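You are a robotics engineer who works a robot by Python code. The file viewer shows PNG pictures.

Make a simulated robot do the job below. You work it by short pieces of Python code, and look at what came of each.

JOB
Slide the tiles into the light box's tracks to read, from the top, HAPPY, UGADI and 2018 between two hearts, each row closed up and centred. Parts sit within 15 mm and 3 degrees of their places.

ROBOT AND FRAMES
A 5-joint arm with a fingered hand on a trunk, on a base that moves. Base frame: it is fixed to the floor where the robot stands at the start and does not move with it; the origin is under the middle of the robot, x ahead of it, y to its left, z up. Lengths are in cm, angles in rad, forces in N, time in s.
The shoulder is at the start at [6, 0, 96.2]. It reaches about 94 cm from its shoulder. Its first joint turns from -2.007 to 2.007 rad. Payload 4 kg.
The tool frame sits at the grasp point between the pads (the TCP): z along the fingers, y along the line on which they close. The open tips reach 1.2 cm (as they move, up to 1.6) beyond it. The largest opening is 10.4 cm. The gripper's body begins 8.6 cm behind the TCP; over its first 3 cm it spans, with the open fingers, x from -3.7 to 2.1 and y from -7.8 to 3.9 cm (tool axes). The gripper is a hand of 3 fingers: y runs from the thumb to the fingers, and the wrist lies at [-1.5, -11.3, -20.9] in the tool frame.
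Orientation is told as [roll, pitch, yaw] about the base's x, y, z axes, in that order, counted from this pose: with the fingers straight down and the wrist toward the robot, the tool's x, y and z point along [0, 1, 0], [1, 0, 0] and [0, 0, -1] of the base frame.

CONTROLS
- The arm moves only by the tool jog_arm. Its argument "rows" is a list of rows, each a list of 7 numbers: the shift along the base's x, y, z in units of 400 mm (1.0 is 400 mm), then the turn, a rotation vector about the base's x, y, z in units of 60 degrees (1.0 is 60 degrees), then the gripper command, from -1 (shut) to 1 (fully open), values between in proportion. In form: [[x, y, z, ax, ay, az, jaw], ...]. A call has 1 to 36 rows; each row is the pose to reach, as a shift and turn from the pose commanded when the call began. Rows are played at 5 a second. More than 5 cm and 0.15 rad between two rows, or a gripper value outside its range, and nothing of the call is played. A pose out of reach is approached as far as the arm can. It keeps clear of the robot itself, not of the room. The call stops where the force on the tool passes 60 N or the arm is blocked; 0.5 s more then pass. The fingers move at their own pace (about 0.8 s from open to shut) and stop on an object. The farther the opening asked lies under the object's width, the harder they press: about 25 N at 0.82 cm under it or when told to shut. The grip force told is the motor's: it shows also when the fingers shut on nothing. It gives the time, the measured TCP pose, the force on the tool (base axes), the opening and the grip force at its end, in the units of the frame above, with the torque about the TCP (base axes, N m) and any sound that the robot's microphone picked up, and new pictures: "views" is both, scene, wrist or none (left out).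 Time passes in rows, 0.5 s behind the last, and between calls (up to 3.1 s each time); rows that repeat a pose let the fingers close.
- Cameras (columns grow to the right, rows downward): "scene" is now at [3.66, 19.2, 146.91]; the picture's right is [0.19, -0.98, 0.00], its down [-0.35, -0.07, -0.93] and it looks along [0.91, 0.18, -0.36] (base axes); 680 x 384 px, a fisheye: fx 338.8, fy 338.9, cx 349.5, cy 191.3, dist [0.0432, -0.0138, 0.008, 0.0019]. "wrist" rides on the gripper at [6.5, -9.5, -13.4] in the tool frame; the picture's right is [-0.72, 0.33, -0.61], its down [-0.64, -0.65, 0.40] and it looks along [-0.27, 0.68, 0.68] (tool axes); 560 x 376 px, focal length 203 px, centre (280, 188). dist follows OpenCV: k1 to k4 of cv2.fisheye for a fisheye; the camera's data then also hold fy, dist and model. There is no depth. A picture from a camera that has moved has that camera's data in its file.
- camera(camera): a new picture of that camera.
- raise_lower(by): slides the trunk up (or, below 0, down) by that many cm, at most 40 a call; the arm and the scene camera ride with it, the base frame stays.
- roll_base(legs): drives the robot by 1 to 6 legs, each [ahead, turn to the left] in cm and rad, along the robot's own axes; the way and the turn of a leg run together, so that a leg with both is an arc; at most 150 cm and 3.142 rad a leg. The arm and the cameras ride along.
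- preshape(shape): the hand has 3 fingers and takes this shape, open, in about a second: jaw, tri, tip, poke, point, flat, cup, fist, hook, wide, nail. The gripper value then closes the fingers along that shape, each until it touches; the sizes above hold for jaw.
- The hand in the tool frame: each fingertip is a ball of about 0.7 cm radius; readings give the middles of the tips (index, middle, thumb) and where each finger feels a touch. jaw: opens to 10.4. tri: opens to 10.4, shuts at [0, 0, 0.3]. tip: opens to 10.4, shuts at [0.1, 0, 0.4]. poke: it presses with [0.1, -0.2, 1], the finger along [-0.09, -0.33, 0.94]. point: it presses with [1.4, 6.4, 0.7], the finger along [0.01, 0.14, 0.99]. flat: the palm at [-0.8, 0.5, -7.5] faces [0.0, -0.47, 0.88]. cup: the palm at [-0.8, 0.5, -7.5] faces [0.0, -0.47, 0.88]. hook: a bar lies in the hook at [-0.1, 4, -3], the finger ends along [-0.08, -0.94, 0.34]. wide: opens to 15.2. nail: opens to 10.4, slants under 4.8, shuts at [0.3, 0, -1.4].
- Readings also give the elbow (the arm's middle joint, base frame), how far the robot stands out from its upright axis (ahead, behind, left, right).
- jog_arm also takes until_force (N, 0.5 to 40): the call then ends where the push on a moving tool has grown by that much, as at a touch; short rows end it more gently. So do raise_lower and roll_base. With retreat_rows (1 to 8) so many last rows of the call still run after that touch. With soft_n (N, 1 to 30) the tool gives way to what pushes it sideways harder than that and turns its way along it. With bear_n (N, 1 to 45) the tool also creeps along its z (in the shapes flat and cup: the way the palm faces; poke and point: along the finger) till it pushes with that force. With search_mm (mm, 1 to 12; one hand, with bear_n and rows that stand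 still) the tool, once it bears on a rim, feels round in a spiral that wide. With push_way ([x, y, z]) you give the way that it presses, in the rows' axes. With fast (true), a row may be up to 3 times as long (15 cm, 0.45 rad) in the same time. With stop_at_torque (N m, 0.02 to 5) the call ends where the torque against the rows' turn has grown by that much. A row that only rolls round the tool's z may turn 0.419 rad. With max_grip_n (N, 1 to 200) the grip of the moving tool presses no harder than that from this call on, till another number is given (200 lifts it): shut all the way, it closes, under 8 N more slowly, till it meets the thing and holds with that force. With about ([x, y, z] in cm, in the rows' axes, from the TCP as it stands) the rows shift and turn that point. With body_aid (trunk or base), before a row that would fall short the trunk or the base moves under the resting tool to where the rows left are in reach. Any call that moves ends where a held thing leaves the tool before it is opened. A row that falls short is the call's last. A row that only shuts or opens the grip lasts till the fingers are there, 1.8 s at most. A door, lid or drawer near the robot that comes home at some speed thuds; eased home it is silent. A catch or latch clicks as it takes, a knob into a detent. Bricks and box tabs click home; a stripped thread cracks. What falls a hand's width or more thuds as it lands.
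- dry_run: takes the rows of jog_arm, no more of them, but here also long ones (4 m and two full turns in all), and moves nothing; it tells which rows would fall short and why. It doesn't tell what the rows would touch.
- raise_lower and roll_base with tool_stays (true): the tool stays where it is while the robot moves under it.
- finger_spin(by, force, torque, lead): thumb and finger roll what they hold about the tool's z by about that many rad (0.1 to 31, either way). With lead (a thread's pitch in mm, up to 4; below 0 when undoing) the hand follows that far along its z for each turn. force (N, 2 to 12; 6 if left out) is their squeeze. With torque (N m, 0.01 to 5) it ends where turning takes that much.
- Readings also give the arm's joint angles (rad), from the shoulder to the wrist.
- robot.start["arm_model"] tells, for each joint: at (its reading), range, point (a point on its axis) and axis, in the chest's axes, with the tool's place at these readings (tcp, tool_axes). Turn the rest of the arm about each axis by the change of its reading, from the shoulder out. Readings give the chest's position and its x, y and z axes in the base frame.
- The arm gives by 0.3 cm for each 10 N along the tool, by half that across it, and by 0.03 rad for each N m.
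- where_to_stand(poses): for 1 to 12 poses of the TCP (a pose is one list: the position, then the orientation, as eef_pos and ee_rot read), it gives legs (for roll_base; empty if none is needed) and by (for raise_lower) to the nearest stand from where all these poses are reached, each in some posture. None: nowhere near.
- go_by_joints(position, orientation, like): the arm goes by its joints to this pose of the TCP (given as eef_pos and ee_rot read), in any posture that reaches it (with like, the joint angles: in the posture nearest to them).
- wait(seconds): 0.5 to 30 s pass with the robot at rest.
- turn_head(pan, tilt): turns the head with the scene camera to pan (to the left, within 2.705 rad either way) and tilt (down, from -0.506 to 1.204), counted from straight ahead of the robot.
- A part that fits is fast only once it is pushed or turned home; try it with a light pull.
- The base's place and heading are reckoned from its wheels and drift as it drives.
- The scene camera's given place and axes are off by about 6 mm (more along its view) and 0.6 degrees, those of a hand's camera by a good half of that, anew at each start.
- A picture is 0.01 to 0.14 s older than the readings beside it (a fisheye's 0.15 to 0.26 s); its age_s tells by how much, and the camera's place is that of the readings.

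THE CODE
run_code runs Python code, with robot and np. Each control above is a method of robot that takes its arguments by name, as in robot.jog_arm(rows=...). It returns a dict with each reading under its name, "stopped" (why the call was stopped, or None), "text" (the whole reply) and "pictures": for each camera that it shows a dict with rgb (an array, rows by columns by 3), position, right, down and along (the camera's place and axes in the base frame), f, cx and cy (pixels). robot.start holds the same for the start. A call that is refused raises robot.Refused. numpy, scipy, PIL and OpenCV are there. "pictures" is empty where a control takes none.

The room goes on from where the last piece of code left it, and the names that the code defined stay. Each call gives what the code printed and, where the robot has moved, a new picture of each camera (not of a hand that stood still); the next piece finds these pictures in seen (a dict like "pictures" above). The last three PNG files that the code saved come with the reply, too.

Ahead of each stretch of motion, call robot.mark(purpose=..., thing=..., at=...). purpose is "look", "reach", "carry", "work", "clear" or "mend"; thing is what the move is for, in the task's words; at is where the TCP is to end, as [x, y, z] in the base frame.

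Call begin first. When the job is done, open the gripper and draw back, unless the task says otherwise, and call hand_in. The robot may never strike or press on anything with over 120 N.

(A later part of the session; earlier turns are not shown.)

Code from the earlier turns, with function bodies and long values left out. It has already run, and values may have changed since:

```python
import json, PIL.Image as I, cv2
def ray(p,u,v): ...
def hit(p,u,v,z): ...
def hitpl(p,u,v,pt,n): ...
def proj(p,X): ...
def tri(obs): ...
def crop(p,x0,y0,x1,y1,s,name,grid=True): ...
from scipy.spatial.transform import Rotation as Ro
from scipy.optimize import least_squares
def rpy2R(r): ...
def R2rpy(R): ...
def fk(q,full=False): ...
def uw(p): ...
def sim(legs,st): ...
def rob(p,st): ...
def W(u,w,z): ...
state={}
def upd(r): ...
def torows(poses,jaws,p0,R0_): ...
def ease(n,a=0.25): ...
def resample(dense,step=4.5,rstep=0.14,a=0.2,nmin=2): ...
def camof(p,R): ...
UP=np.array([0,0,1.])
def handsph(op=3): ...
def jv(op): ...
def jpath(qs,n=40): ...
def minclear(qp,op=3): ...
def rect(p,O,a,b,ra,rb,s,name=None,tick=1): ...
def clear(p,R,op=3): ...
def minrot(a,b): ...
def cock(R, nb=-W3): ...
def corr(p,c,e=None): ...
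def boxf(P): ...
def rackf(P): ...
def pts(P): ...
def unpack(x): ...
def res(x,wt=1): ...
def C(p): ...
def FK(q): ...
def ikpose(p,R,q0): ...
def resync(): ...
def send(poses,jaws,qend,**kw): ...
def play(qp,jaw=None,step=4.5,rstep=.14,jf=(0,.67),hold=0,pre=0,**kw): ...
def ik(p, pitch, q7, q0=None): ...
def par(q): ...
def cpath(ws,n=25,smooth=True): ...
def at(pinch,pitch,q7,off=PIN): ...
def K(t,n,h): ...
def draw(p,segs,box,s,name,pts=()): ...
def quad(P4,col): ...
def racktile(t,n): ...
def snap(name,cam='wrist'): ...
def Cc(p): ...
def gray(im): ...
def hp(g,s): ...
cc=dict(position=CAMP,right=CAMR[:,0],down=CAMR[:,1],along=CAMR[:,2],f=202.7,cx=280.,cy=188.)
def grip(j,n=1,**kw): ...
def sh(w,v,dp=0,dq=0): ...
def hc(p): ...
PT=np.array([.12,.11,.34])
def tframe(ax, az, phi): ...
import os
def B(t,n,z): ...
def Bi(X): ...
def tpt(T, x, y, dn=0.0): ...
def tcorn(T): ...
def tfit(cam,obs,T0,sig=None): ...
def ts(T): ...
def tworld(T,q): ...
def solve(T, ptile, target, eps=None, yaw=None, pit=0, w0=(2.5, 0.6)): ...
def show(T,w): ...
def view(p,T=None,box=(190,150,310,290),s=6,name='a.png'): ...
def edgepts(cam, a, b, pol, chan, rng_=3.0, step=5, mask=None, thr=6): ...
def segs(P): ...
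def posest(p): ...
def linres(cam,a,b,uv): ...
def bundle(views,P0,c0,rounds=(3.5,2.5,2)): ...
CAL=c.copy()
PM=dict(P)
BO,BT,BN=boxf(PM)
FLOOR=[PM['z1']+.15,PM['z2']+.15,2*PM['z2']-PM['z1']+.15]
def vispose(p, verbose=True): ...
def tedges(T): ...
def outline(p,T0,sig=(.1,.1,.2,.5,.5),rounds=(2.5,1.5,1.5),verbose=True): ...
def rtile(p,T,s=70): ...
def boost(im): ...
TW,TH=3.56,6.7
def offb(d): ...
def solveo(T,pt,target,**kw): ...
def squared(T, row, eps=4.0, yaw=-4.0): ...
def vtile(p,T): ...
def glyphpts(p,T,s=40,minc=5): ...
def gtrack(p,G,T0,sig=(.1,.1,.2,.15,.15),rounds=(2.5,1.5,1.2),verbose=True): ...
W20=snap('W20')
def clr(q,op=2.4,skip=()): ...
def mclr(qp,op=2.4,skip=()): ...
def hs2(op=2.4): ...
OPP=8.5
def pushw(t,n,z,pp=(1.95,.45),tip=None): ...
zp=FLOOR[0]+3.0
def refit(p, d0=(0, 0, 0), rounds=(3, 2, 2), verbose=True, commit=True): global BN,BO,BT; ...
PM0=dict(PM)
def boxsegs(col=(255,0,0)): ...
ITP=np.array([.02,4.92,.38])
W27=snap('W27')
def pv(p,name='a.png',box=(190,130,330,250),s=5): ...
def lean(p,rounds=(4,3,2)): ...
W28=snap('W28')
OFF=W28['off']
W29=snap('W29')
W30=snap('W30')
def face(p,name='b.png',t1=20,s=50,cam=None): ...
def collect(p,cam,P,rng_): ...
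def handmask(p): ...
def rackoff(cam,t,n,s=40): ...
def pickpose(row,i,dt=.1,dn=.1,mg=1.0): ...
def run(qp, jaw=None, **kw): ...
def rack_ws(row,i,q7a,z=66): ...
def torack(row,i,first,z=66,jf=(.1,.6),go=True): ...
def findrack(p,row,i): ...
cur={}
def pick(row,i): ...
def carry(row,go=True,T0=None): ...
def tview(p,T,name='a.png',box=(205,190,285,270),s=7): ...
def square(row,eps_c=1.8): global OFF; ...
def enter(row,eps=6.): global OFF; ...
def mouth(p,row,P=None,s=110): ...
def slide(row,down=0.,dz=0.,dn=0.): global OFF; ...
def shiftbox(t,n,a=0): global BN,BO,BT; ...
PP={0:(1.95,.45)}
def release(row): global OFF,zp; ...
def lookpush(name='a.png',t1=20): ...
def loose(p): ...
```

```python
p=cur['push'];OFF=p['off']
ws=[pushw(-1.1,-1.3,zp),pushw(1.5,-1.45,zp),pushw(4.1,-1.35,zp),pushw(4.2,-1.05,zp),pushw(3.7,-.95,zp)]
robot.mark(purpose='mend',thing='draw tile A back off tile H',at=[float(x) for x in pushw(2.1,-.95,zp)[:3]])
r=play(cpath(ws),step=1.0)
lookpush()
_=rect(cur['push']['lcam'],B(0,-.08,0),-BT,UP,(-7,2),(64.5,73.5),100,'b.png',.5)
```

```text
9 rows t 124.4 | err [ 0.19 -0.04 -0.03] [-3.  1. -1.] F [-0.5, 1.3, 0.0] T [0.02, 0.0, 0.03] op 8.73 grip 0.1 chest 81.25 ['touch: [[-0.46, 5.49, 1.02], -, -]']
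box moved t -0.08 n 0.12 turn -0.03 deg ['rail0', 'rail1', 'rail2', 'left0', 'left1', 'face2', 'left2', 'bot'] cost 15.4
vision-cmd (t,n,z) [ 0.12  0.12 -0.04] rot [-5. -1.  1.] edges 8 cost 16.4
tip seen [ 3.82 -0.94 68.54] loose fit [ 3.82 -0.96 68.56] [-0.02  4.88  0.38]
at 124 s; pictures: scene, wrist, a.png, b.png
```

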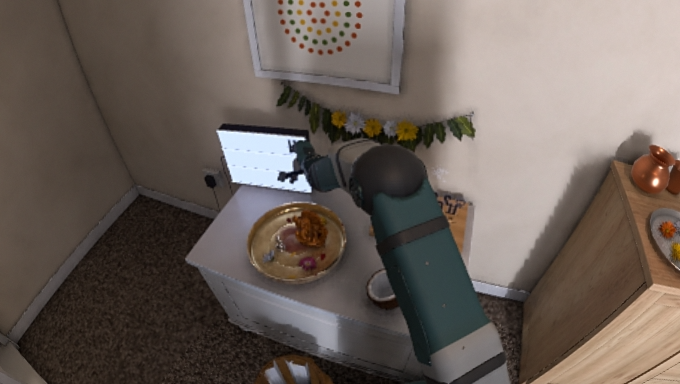

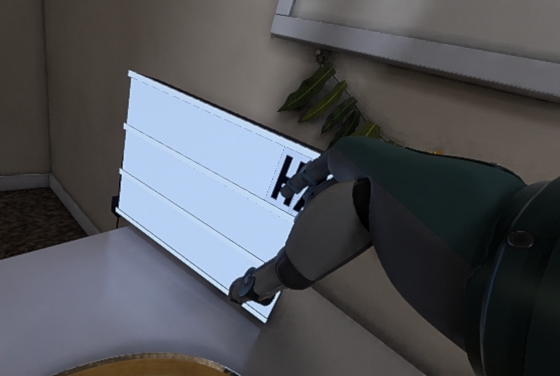

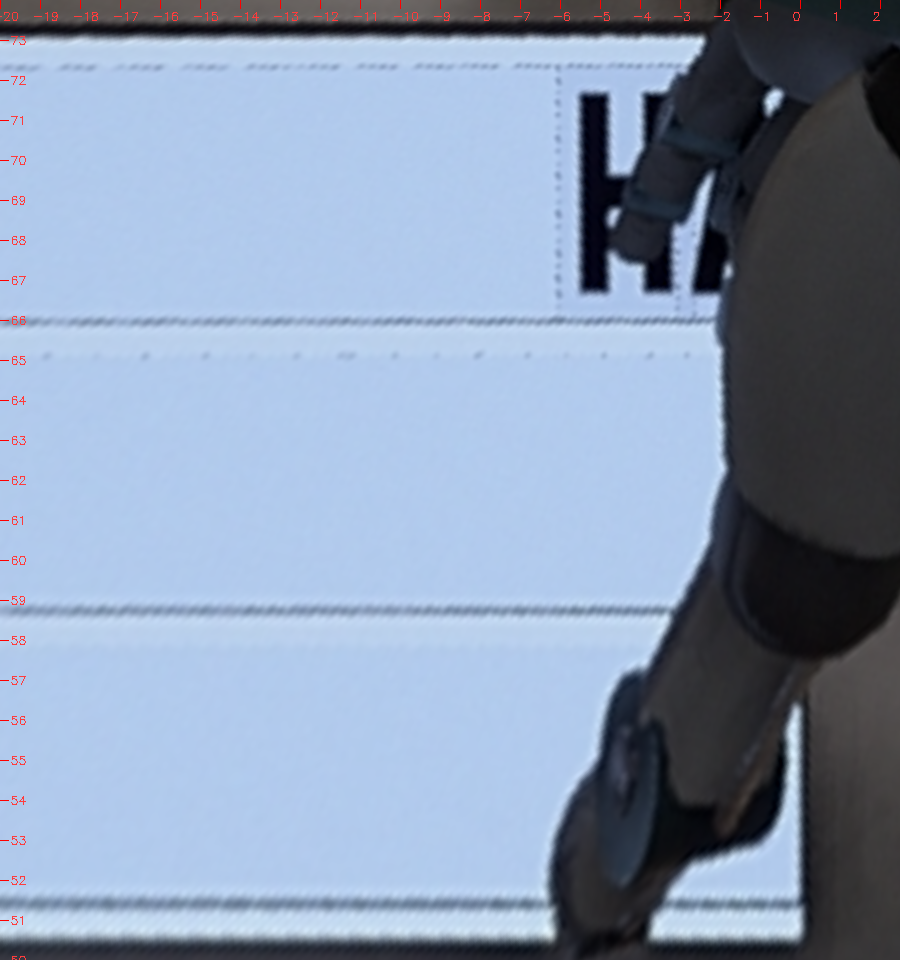

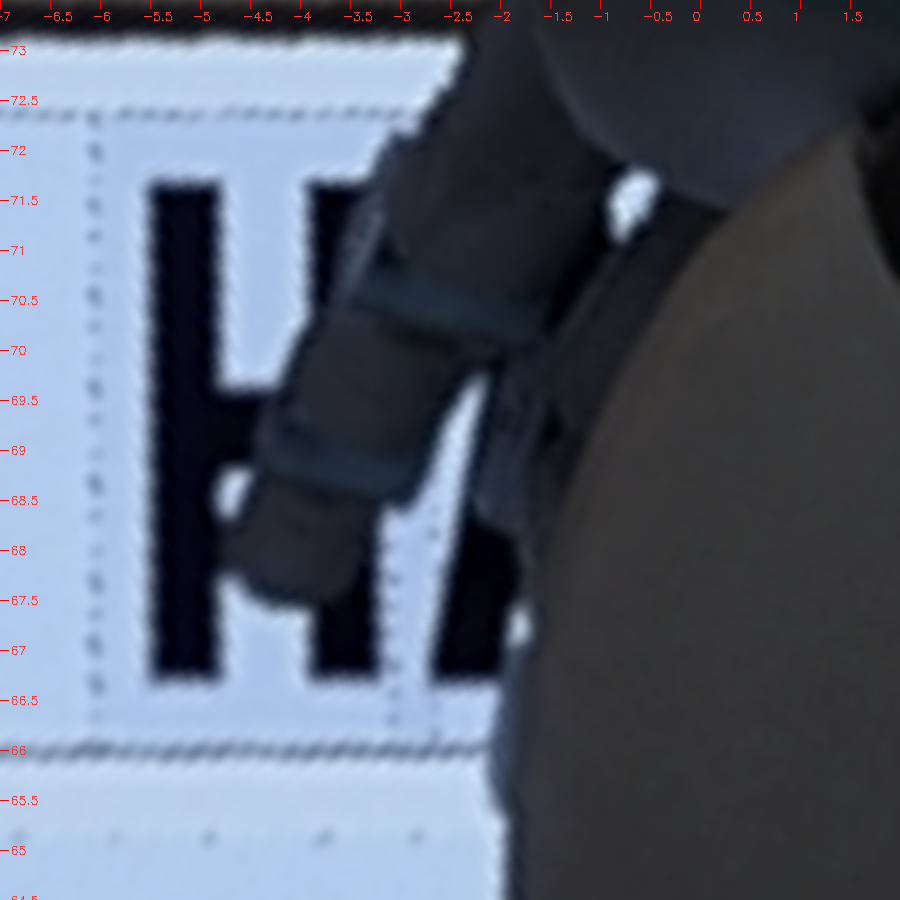

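```python
def tipmove(dt,dn=0.,dz=0.,**kw):
    w0=par(state['qc']);tp0=FK(state['qc'])[0]+FK(state['qc'])[1]@ITP
    return at(tp0+dt*BT+dn*BN+dz*UP,w0[3],w0[4],ITP)
r=play(cpath([tipmove(-1.55,.0)]),step=.5,hold=1)
lookpush()
_=rect(cur['push']['lcam'],B(0,-.08,0),-BT,UP,(-7,2),(64.5,73.5),100,'b.png',.5)
```

```text
5 rows t 125.8 | err [-0.03 -0.03 -0.03] [ 1. -1. -0.] F [-0.7, 0.8, 0.0] T [-0.01, -0.01, 0.0] op 8.79 grip 0.0 chest 81.25 ['touch: [[-0.49, 5.53, 1.06], -, -]']
box moved t -0.03 n -0.02 turn 0.12 deg ['rail0', 'rail1', 'rail2', 'left0', 'left1', 'left2', 'bot'] cost 8.6
vision-cmd (t,n,z) [ 0.01  0.04 -0.01] rot [ 0. -2. -1.] edges 7 cost 8.9
tip seen [ 2.16 -1.01 68.56] loose fit [ 2.2  -1.01 68.56] [0.   4.79 0.49]
at 126 s; pictures: scene, wrist, a.png, b.png
```

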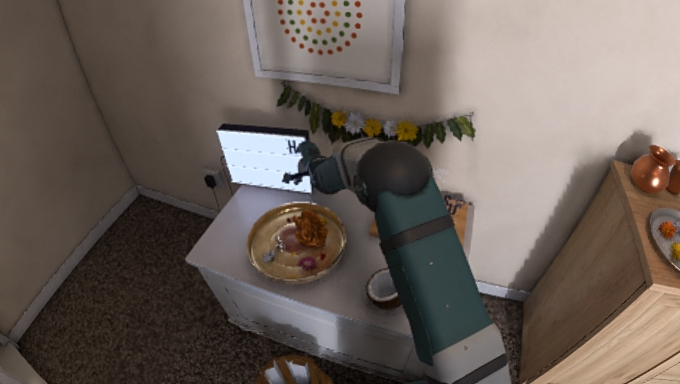

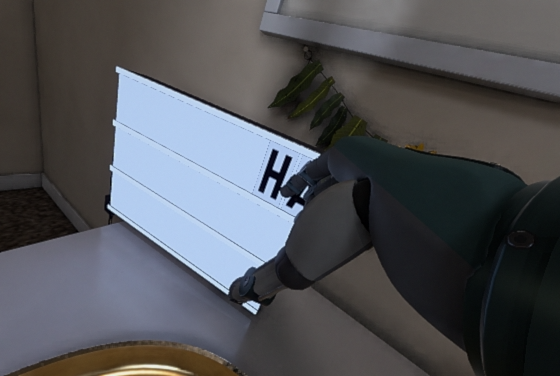

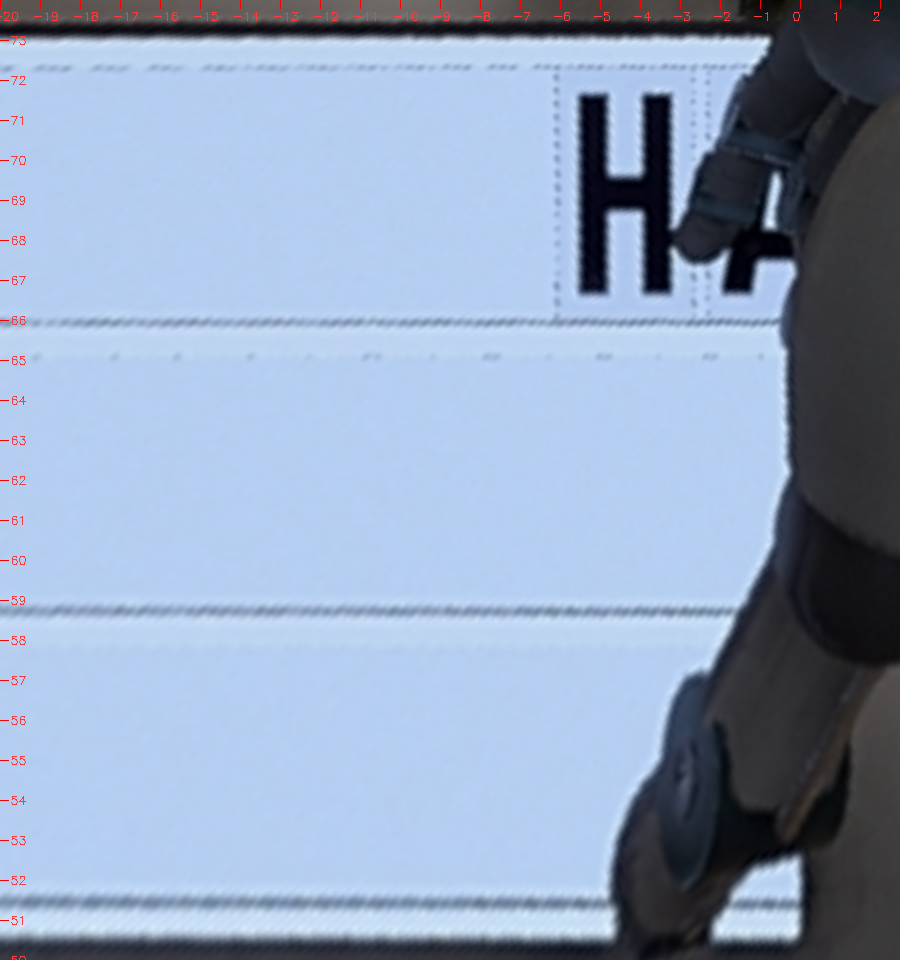

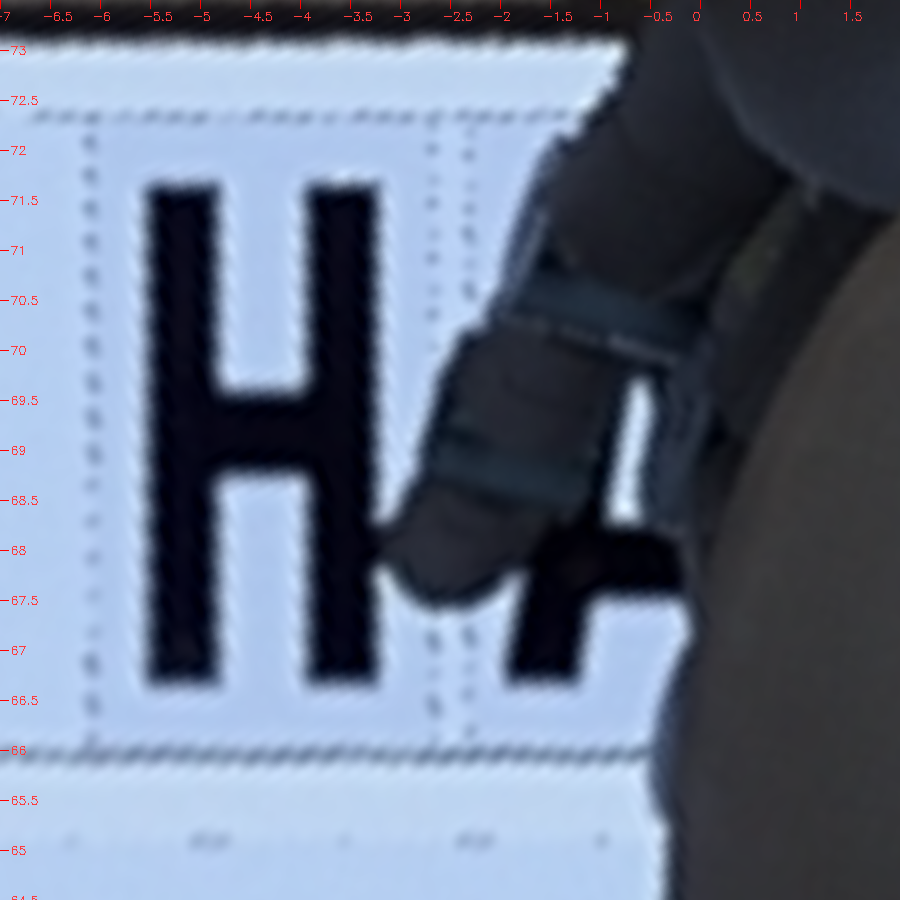

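```python
import inspect
lookpush()
from PIL import Image as I
I.fromarray(cur['push']['rgb'] if 'rgb' in cur['push'] else cur['push']['cam']['rgb']).resize((1120,752),I.LANCZOS).save('w.png')
sc=robot.camera(camera='scene')['pictures']['scene'];I.fromarray(sc['rgb']).resize((1360,768),I.LANCZOS).save('s.png')
print(cur['push'].keys(),OFF,offb(OFF))
```

```text
box moved t -0.03 n -0.02 turn 0.12 deg ['rail0', 'rail1', 'rail2', 'left0', 'left1', 'left2', 'bot'] cost 8.6
vision-cmd (t,n,z) [ 0.01  0.04 -0.01] rot [ 0. -2. -1.] edges 7 cost 8.9
tip seen [ 2.16 -1.01 68.56] loose fit [ 2.2  -1.01 68.56] [0.   4.79 0.49]
dict_keys(['position', 'right', 'down', 'along', 'f', 'cx', 'cy', 'age_s', 'rgb', 'name', 'tp', 'tR', 'q', 'qc', 'tips', 'vp', 'vR', 'cam', 'off', 'roff', 'lR', 'lp', 'lcam']) [ 0.1  -0.05  0.15] [0.02 0.11 0.15]
at 126 s; pictures: a.png, w.png, s.png
```

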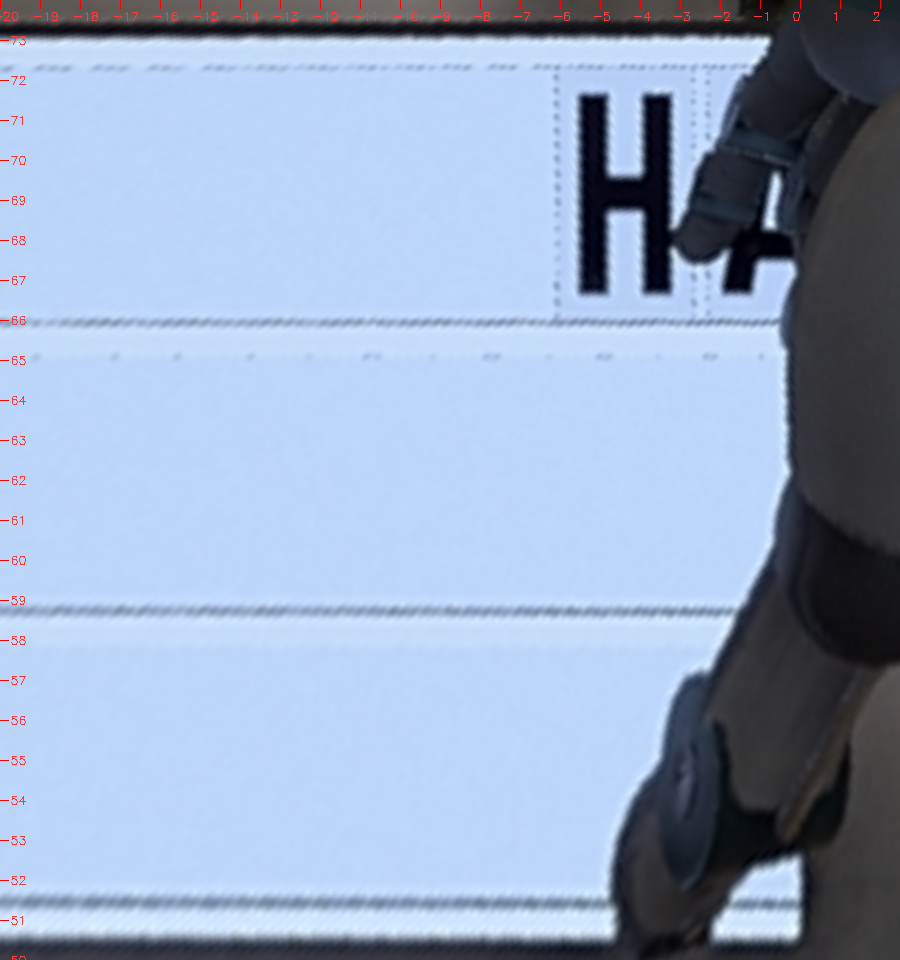

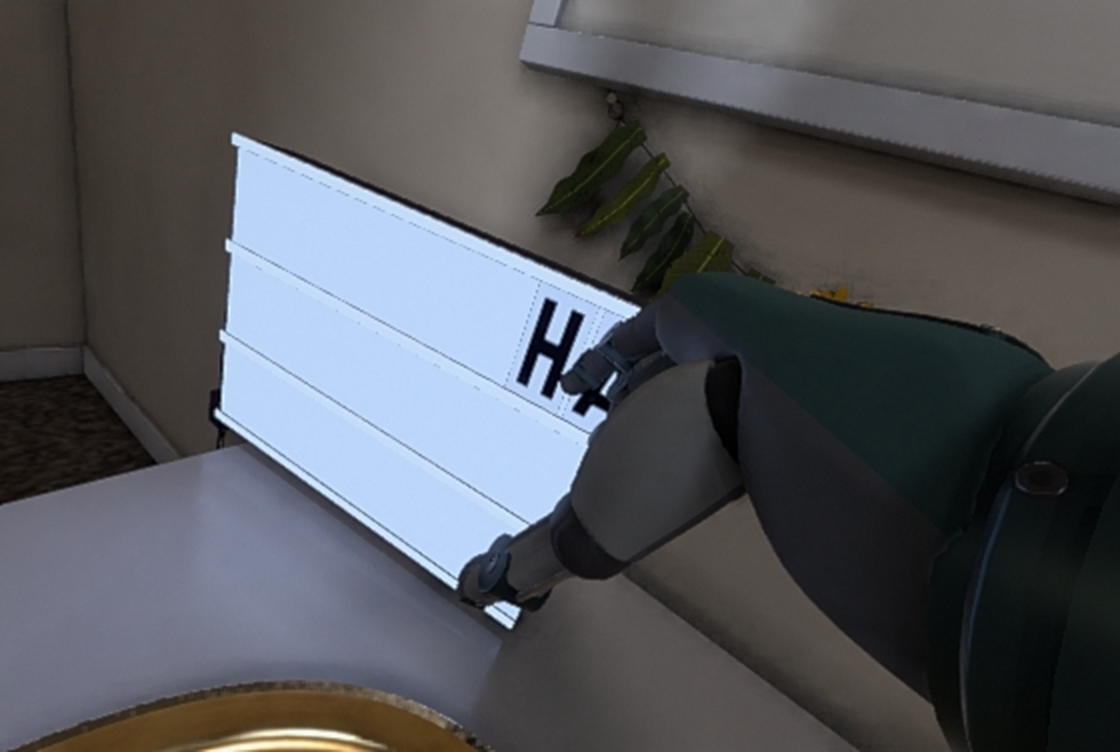

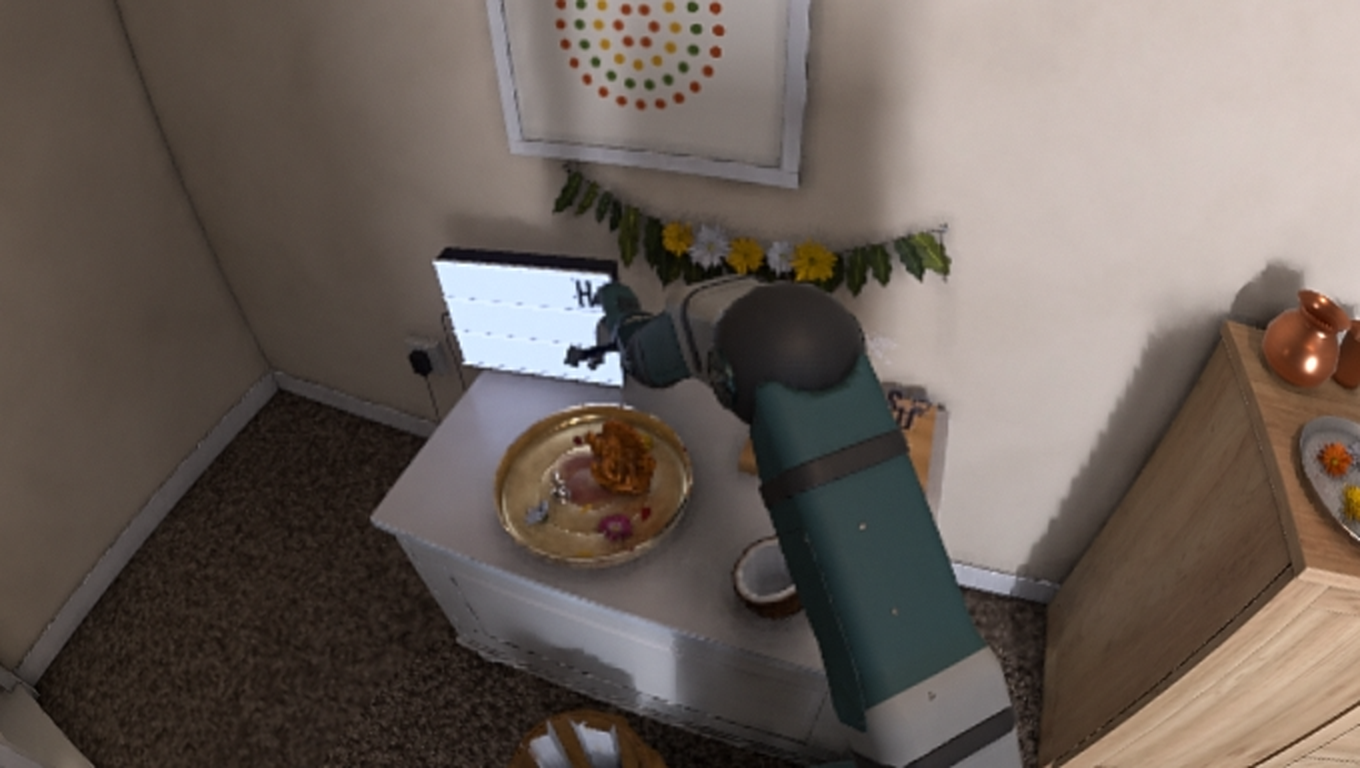

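```python
P_,R=FK(state['qc']);M=np.stack([BT,BN,UP])
print('tool axes in box frame (cols x,y,z)\n',(M@R).round(2))
for v in ([-.5,.55,.62],[.5,.55,.62],[0,0,.65],[-.5,-.3,.62],[.5,-.3,.62]):print(v,M@R@np.array(v))
print(state['r']['fingertips'],[Bi(P_+R@np.array(t)) for t in state['r']['fingertips']])
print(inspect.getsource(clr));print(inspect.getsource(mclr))
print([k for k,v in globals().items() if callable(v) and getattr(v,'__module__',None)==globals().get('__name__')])
```

```text
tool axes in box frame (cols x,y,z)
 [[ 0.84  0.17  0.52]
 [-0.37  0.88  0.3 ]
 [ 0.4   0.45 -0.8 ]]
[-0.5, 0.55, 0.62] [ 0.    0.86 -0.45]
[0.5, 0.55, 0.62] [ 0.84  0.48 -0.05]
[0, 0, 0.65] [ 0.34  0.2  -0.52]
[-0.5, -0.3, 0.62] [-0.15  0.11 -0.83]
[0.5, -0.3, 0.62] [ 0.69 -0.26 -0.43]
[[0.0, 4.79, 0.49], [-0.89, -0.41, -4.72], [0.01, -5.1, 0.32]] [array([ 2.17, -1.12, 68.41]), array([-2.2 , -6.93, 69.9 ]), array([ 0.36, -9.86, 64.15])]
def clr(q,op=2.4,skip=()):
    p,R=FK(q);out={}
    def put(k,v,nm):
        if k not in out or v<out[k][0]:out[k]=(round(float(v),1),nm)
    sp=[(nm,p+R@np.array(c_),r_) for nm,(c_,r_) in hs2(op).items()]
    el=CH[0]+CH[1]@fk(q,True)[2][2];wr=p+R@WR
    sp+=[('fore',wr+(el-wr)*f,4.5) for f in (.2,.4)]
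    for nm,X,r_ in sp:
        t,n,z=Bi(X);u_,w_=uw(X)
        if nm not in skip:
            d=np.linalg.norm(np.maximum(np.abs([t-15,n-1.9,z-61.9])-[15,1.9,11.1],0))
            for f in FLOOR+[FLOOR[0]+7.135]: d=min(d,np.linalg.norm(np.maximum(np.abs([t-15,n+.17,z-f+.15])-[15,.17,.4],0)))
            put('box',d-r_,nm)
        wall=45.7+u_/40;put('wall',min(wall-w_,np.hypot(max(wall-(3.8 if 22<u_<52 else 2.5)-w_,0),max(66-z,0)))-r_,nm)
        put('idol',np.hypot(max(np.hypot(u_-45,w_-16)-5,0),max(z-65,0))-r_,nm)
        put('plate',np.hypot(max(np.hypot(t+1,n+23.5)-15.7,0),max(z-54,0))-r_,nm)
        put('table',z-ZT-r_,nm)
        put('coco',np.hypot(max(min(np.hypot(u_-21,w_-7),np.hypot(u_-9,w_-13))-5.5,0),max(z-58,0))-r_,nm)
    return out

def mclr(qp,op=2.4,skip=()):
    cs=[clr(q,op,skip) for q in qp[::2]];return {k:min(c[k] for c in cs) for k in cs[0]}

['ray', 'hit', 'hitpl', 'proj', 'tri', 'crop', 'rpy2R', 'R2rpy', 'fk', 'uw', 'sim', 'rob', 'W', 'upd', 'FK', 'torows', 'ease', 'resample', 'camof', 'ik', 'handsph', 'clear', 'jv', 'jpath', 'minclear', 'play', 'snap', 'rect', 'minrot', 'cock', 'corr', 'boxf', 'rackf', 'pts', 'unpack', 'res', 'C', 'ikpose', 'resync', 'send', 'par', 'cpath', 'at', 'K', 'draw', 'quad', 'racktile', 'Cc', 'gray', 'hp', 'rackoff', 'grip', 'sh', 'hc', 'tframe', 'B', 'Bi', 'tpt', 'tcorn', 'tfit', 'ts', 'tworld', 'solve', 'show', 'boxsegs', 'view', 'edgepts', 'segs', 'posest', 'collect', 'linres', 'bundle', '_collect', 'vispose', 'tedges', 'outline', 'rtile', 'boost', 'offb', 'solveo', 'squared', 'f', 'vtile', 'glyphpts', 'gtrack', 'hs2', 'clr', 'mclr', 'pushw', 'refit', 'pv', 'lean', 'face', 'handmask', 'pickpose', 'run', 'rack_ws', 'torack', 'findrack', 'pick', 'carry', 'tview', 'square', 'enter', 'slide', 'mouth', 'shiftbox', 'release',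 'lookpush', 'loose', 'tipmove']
at 126 s; pictures: none, as the robot has not moved
```

```python
OFF=-.05*BT+.05*BN+0*UP
pp=PP[0];zp=FLOOR[0]+3.0
print(Bi(FK(state['qc'])[0]+FK(state['qc'])[1]@ITP))
robot.mark(purpose='mend',thing='tile A, push it up to H',at=[float(x) for x in pushw(-1.,0,zp,pp)[:3]])
ws=[pushw(1.9,-1.45,zp,pp),pushw(-1.2,-1.45,zp,pp),pushw(-2.45,-.9,zp,pp),pushw(-2.55,-.1,zp,pp),pushw(-2.2,.05,zp,pp)]
r=play(cpath(ws),step=.8)
robot.mark(purpose='work',thing='push the tile along its track',at=[float(x) for x in pushw(-1.,0,zp,pp)[:3]])
r=play(cpath([pushw(-1.05,-.02,zp,pp)]),step=.3,until_force=1.5,hold=1)
lookpush()
p=cur['push'];I.fromarray(mouth(p,0)).save('b.png')
```

```text
[ 2.15 -1.05 68.57]
10 rows t 127.9 | err [ 0.04  0.02 -0.1 ] [-2. -1. -2.] F [0.2, 0.2, 0.6] T [-0.03, 0.0, 0.04] op 8.41 grip 0.0 chest 81.25 []
6 rows t 129.4 | err [ 0.01 -0.02 -0.11] [ 2. -0. -3.] F [-0.6, -0.8, 0.4] T [0.0, 0.01, -0.02] op 8.41 grip 0.1 chest 81.25 []
box moved t -0.01 n -0.01 turn -0.08 deg ['rail0', 'rail1', 'rail2', 'back', 'face0', 'left0', 'face1', 'left1', 'left2', 'bot'] cost 10.2
vision-cmd (t,n,z) [-0.04  0.11  0.06] rot [ 2. -2. -2.] edges 10 cost 10.3
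tip seen [-1.05  0.05 68.77] loose fit [-1.05  0.07 68.76] [-0.03  4.93  0.39]
at 129 s; pictures: scene, wrist, a.png, b.png
```

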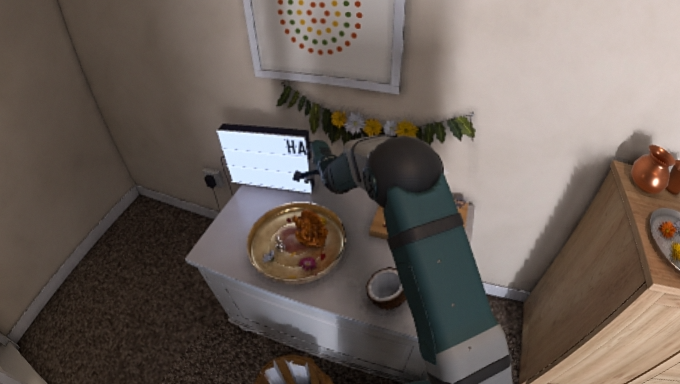

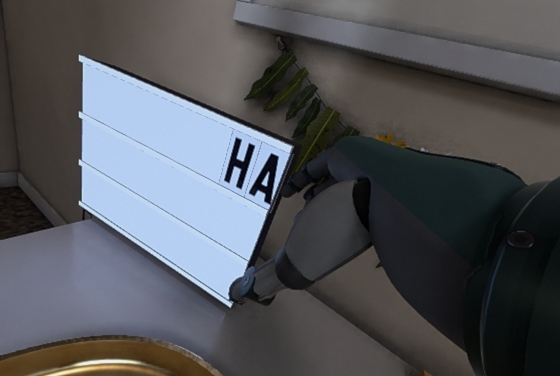

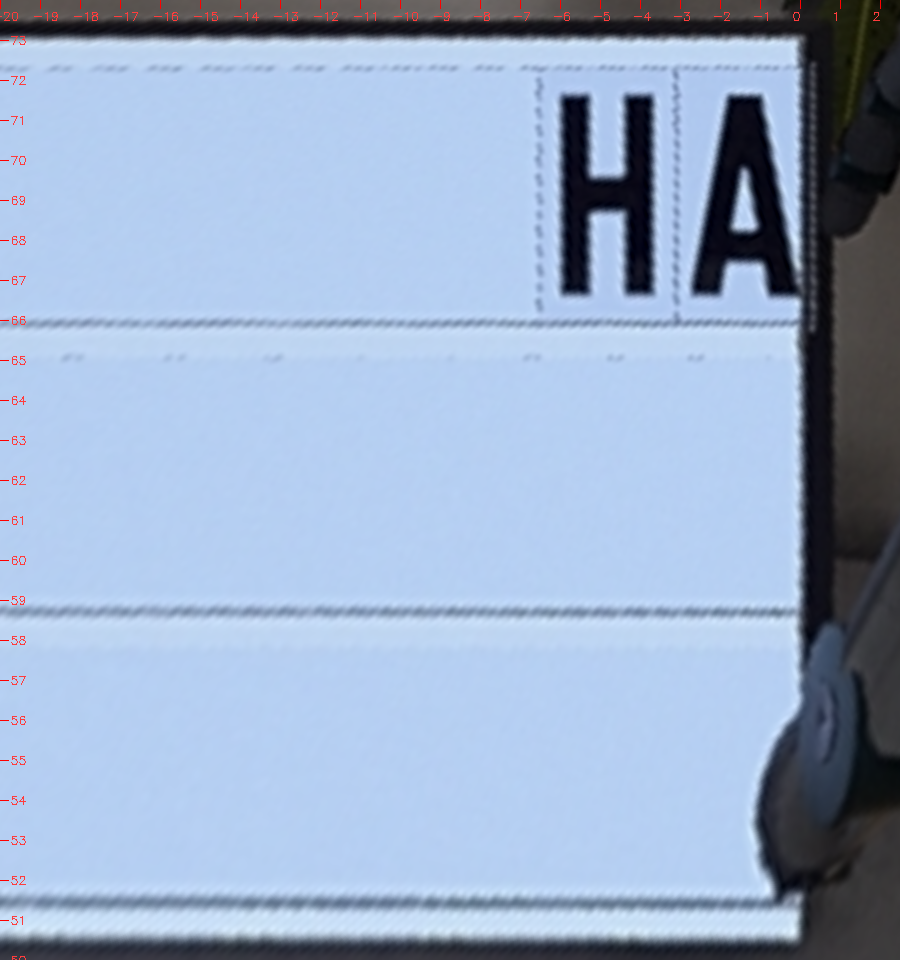

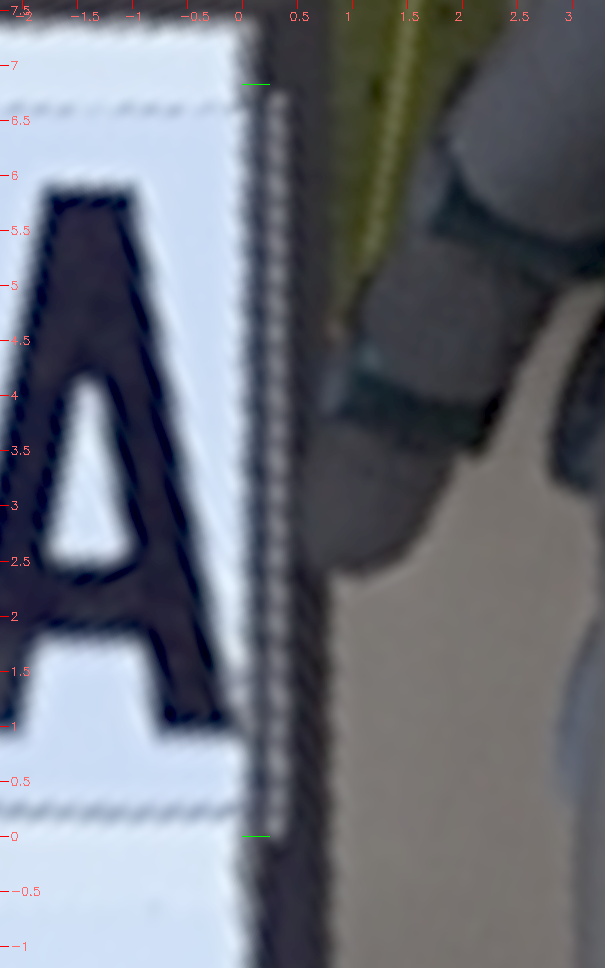

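```python
OFF=cur['push']['off'].copy();print(offb(OFF))
robot.mark(purpose='work',thing='push the tile along its track',at=[float(x) for x in pushw(2.4,-.83,zp,pp)[:3]])
ws=[pushw(-.95,.02,zp,pp),pushw(-1.25,-.35,zp,pp),pushw(-1.2,-.78,zp,pp),pushw(-.7,-.85,zp,pp)]
r=play(cpath(ws),step=.35)
lookpush()
```

```text
[-0.04  0.11  0.06]
6 rows t 131.0 | err [ 0.13  0.13 -0.11] [ 2. -2. -1.] F [0.2, -1.0, 0.2] T [-0.01, 0.04, 0.0] op 8.41 grip 0.1 chest 81.25 []
box moved t 0.10 n -0.03 turn 0.01 deg ['rail0', 'rail1', 'rail2', 'back', 'left0', 'face1', 'left1', 'left2', 'bot'] cost 9.3
vision-cmd (t,n,z) [ 0.09  0.07 -0.04] rot [ 3. -2. -1.] edges 9 cost 9.9
tip seen [-0.57 -0.89 68.62] loose fit [-0.56 -0.88 68.61] [-0.03  4.93  0.39]
at 131 s; pictures: scene, wrist, a.png
```

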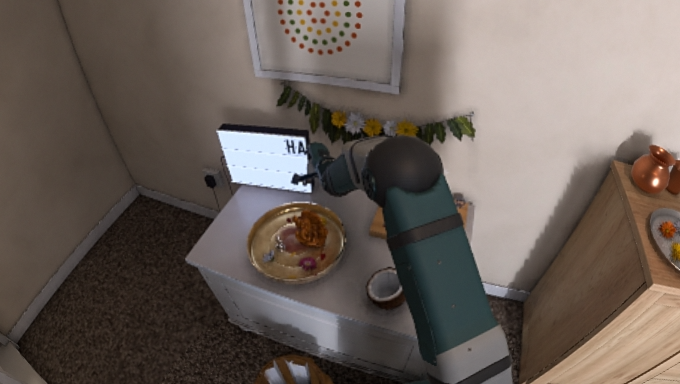

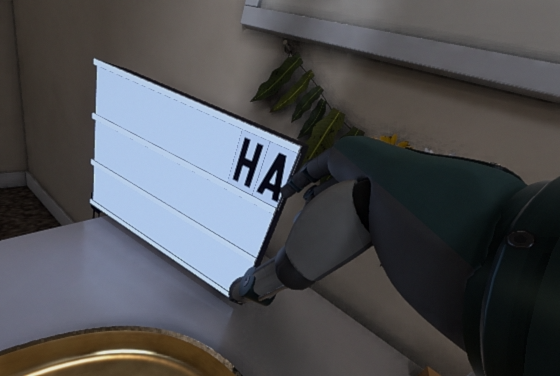

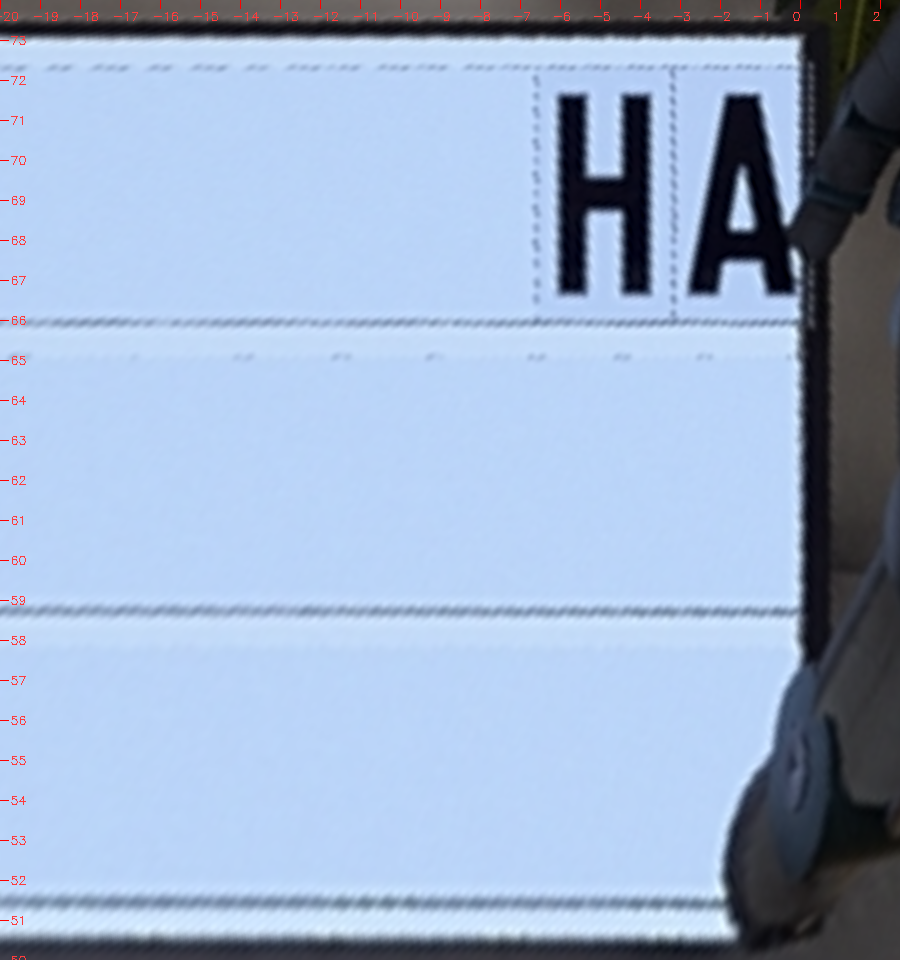

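```python
ws=[tipmove(.6,.04,0),tipmove(3.1,.04,0)]
r=play(cpath(ws),step=.45,until_force=2.0,hold=0)
lookpush()
```

```text
9 rows t 133.1 | err [-0.11 -0.12  0.06] [ 4. -0. -1.] F [-0.4, -0.7, 1.0] T [0.03, 0.03, 0.01] op 8.58 grip 0.0 chest 81.25 ['touch: [[-0.52, 5.47, 0.98], -, -]']
box moved t -0.12 n 0.01 turn 0.02 deg ['rail0', 'rail1', 'rail2', 'left0', 'left1', 'left2', 'bot'] cost 8.7
vision-cmd (t,n,z) [-0.11 -0.01  0.19] rot [ 3. -2. -1.] edges 7 cost 9.1
tip seen [ 2.33 -0.92 68.84] loose fit [ 2.39 -0.91 68.83] [-0.03  4.93  0.39]
at 133 s; pictures: scene, wrist, a.png
```

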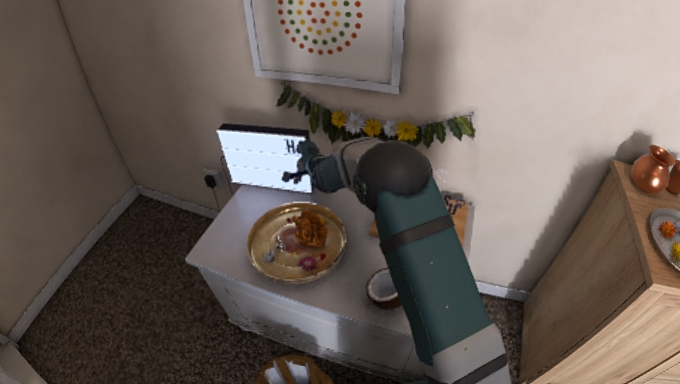

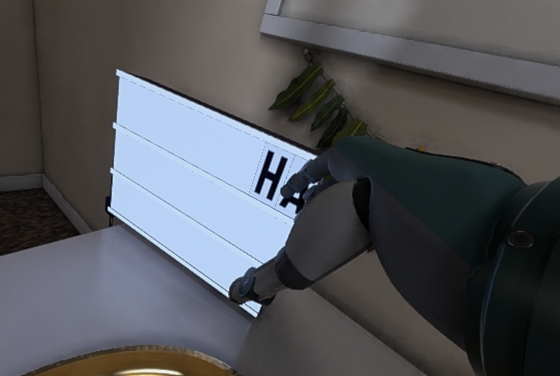

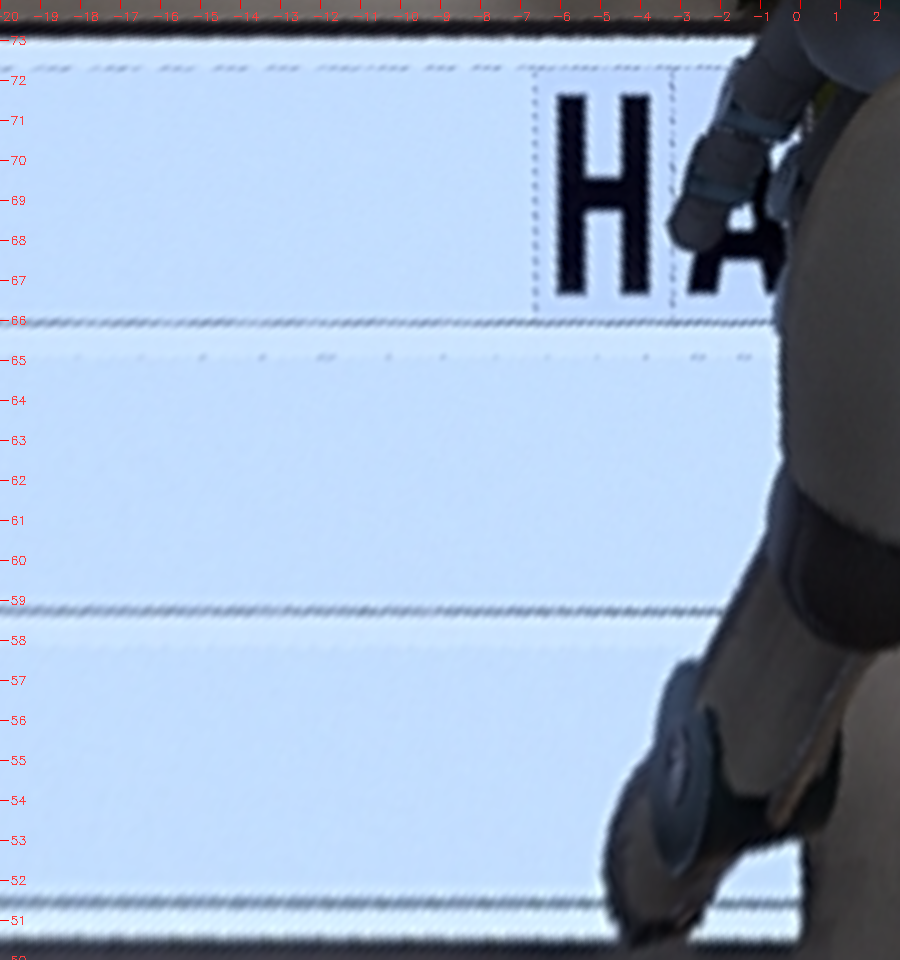

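```python
OFF=cur['push']['off'].copy();print(offb(OFF),BT,BN)
robot.mark(purpose='mend',thing='push the tile along its track',at=[float(x) for x in pushw(2.4,-.78,zp,pp)[:3]])
ws=[pushw(2.0,-1.3,zp,pp),pushw(-.9,-1.3,zp,pp),pushw(-1.5,-.9,zp,pp),pushw(-1.2,-.8,zp,pp),pushw(-.6,-.8,zp,pp)]
r=play(cpath(ws),step=.6)
lookpush()
```

```text
[-0.11 -0.01  0.19] [0.61 0.8  0.  ] [ 0.8  -0.61  0.  ]
11 rows t 135.5 | err [-0.04  0.16 -0.01] [ 3. -3. -2.] F [0.0, -0.9, 0.0] T [0.0, -0.01, 0.0] op 8.59 grip 0.0 chest 81.25 []
box moved t 0.09 n 0.00 turn -0.01 deg ['rail0', 'rail1', 'rail2', 'back', 'left0', 'face1', 'left1', 'left2', 'bot'] cost 9.3
vision-cmd (t,n,z) [ 0.   -0.03 -0.01] rot [ 3. -3. -2.] edges 9 cost 10.0
tip seen [-0.49 -0.82 68.53] loose fit [-0.5  -0.81 68.52] [-0.05  5.04  0.35]
at 136 s; pictures: scene, wrist, a.png
```

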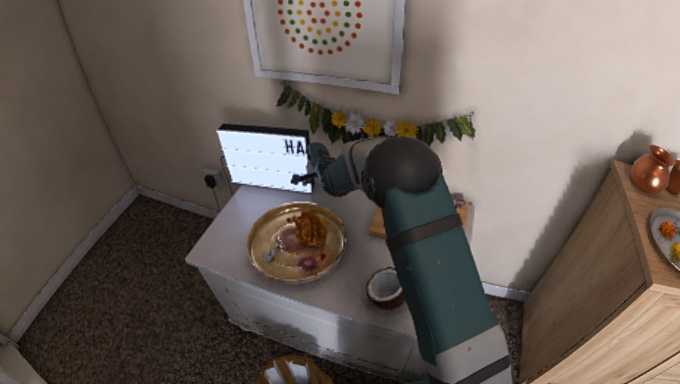

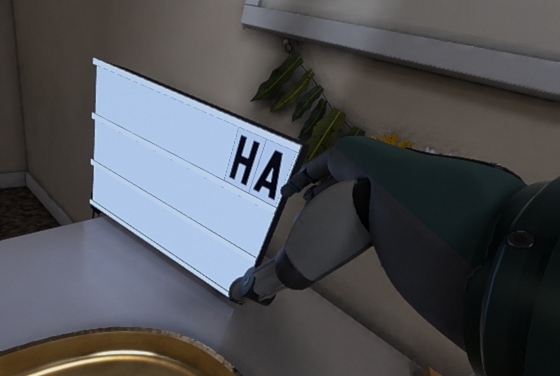

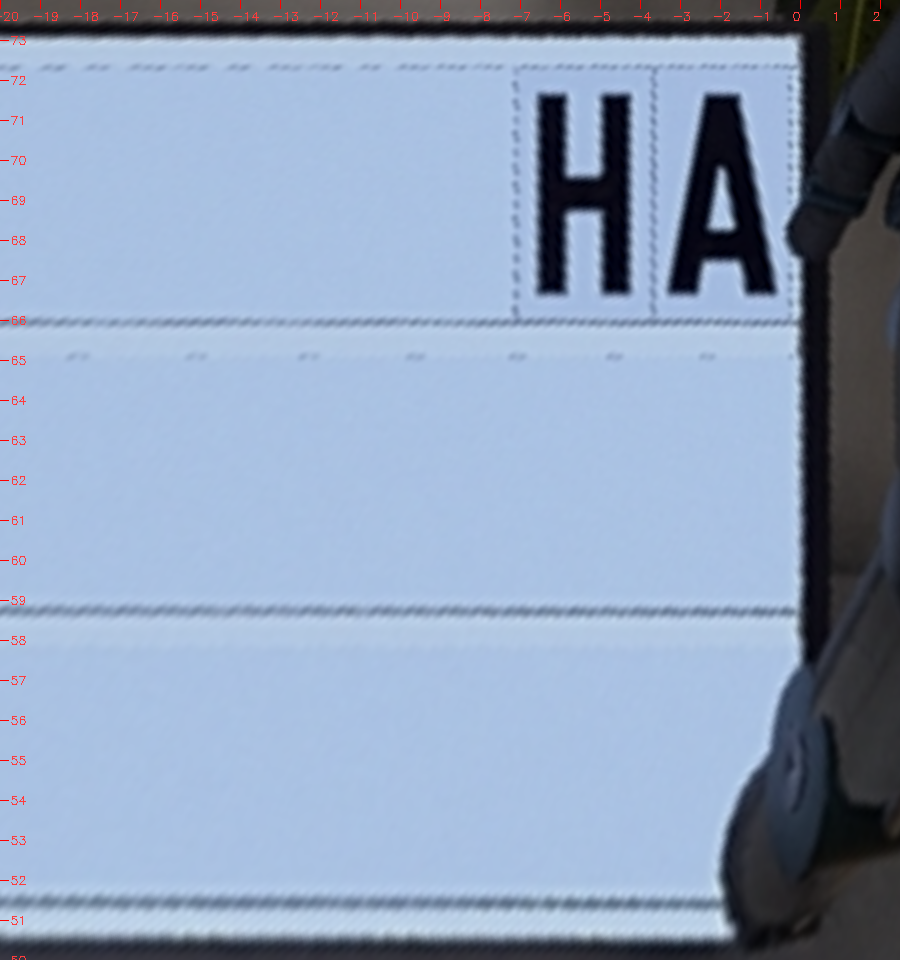

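```python
robot.mark(purpose='work',thing='push the tile along its track',at=[float(x) for x in tipmove(3.0,-.04,0)[:3]])
ws=[tipmove(.5,-.04,0),tipmove(3.0,-.04,0)]
r=play(cpath(ws),step=.45,until_force=2.0,hold=0)
lookpush()
```

```text
8 rows t 137.6 | err [ 0.07 -0.06 -0.04] [ 3. -3. -3.] F [-1.1, 1.3, 0.1] T [-0.04, -0.02, -0.03] op 8.58 grip 0.2 chest 81.25 ['touch: [[-0.23, 5.41, 0.96], -, -]']
box moved t 0.01 n 0.17 turn 0.06 deg ['rail0', 'rail1', 'rail2', 'left0', 'left1', 'left2', 'bot'] cost 8.5
vision-cmd (t,n,z) [ 0.02  0.02 -0.02] rot [ 4. -4. -2.] edges 7 cost 9.7
tip seen [ 2.53 -0.81 68.51] loose fit [ 2.5  -0.86 68.54] [0.05 4.94 0.46]
at 138 s; pictures: scene, wrist, a.png
```

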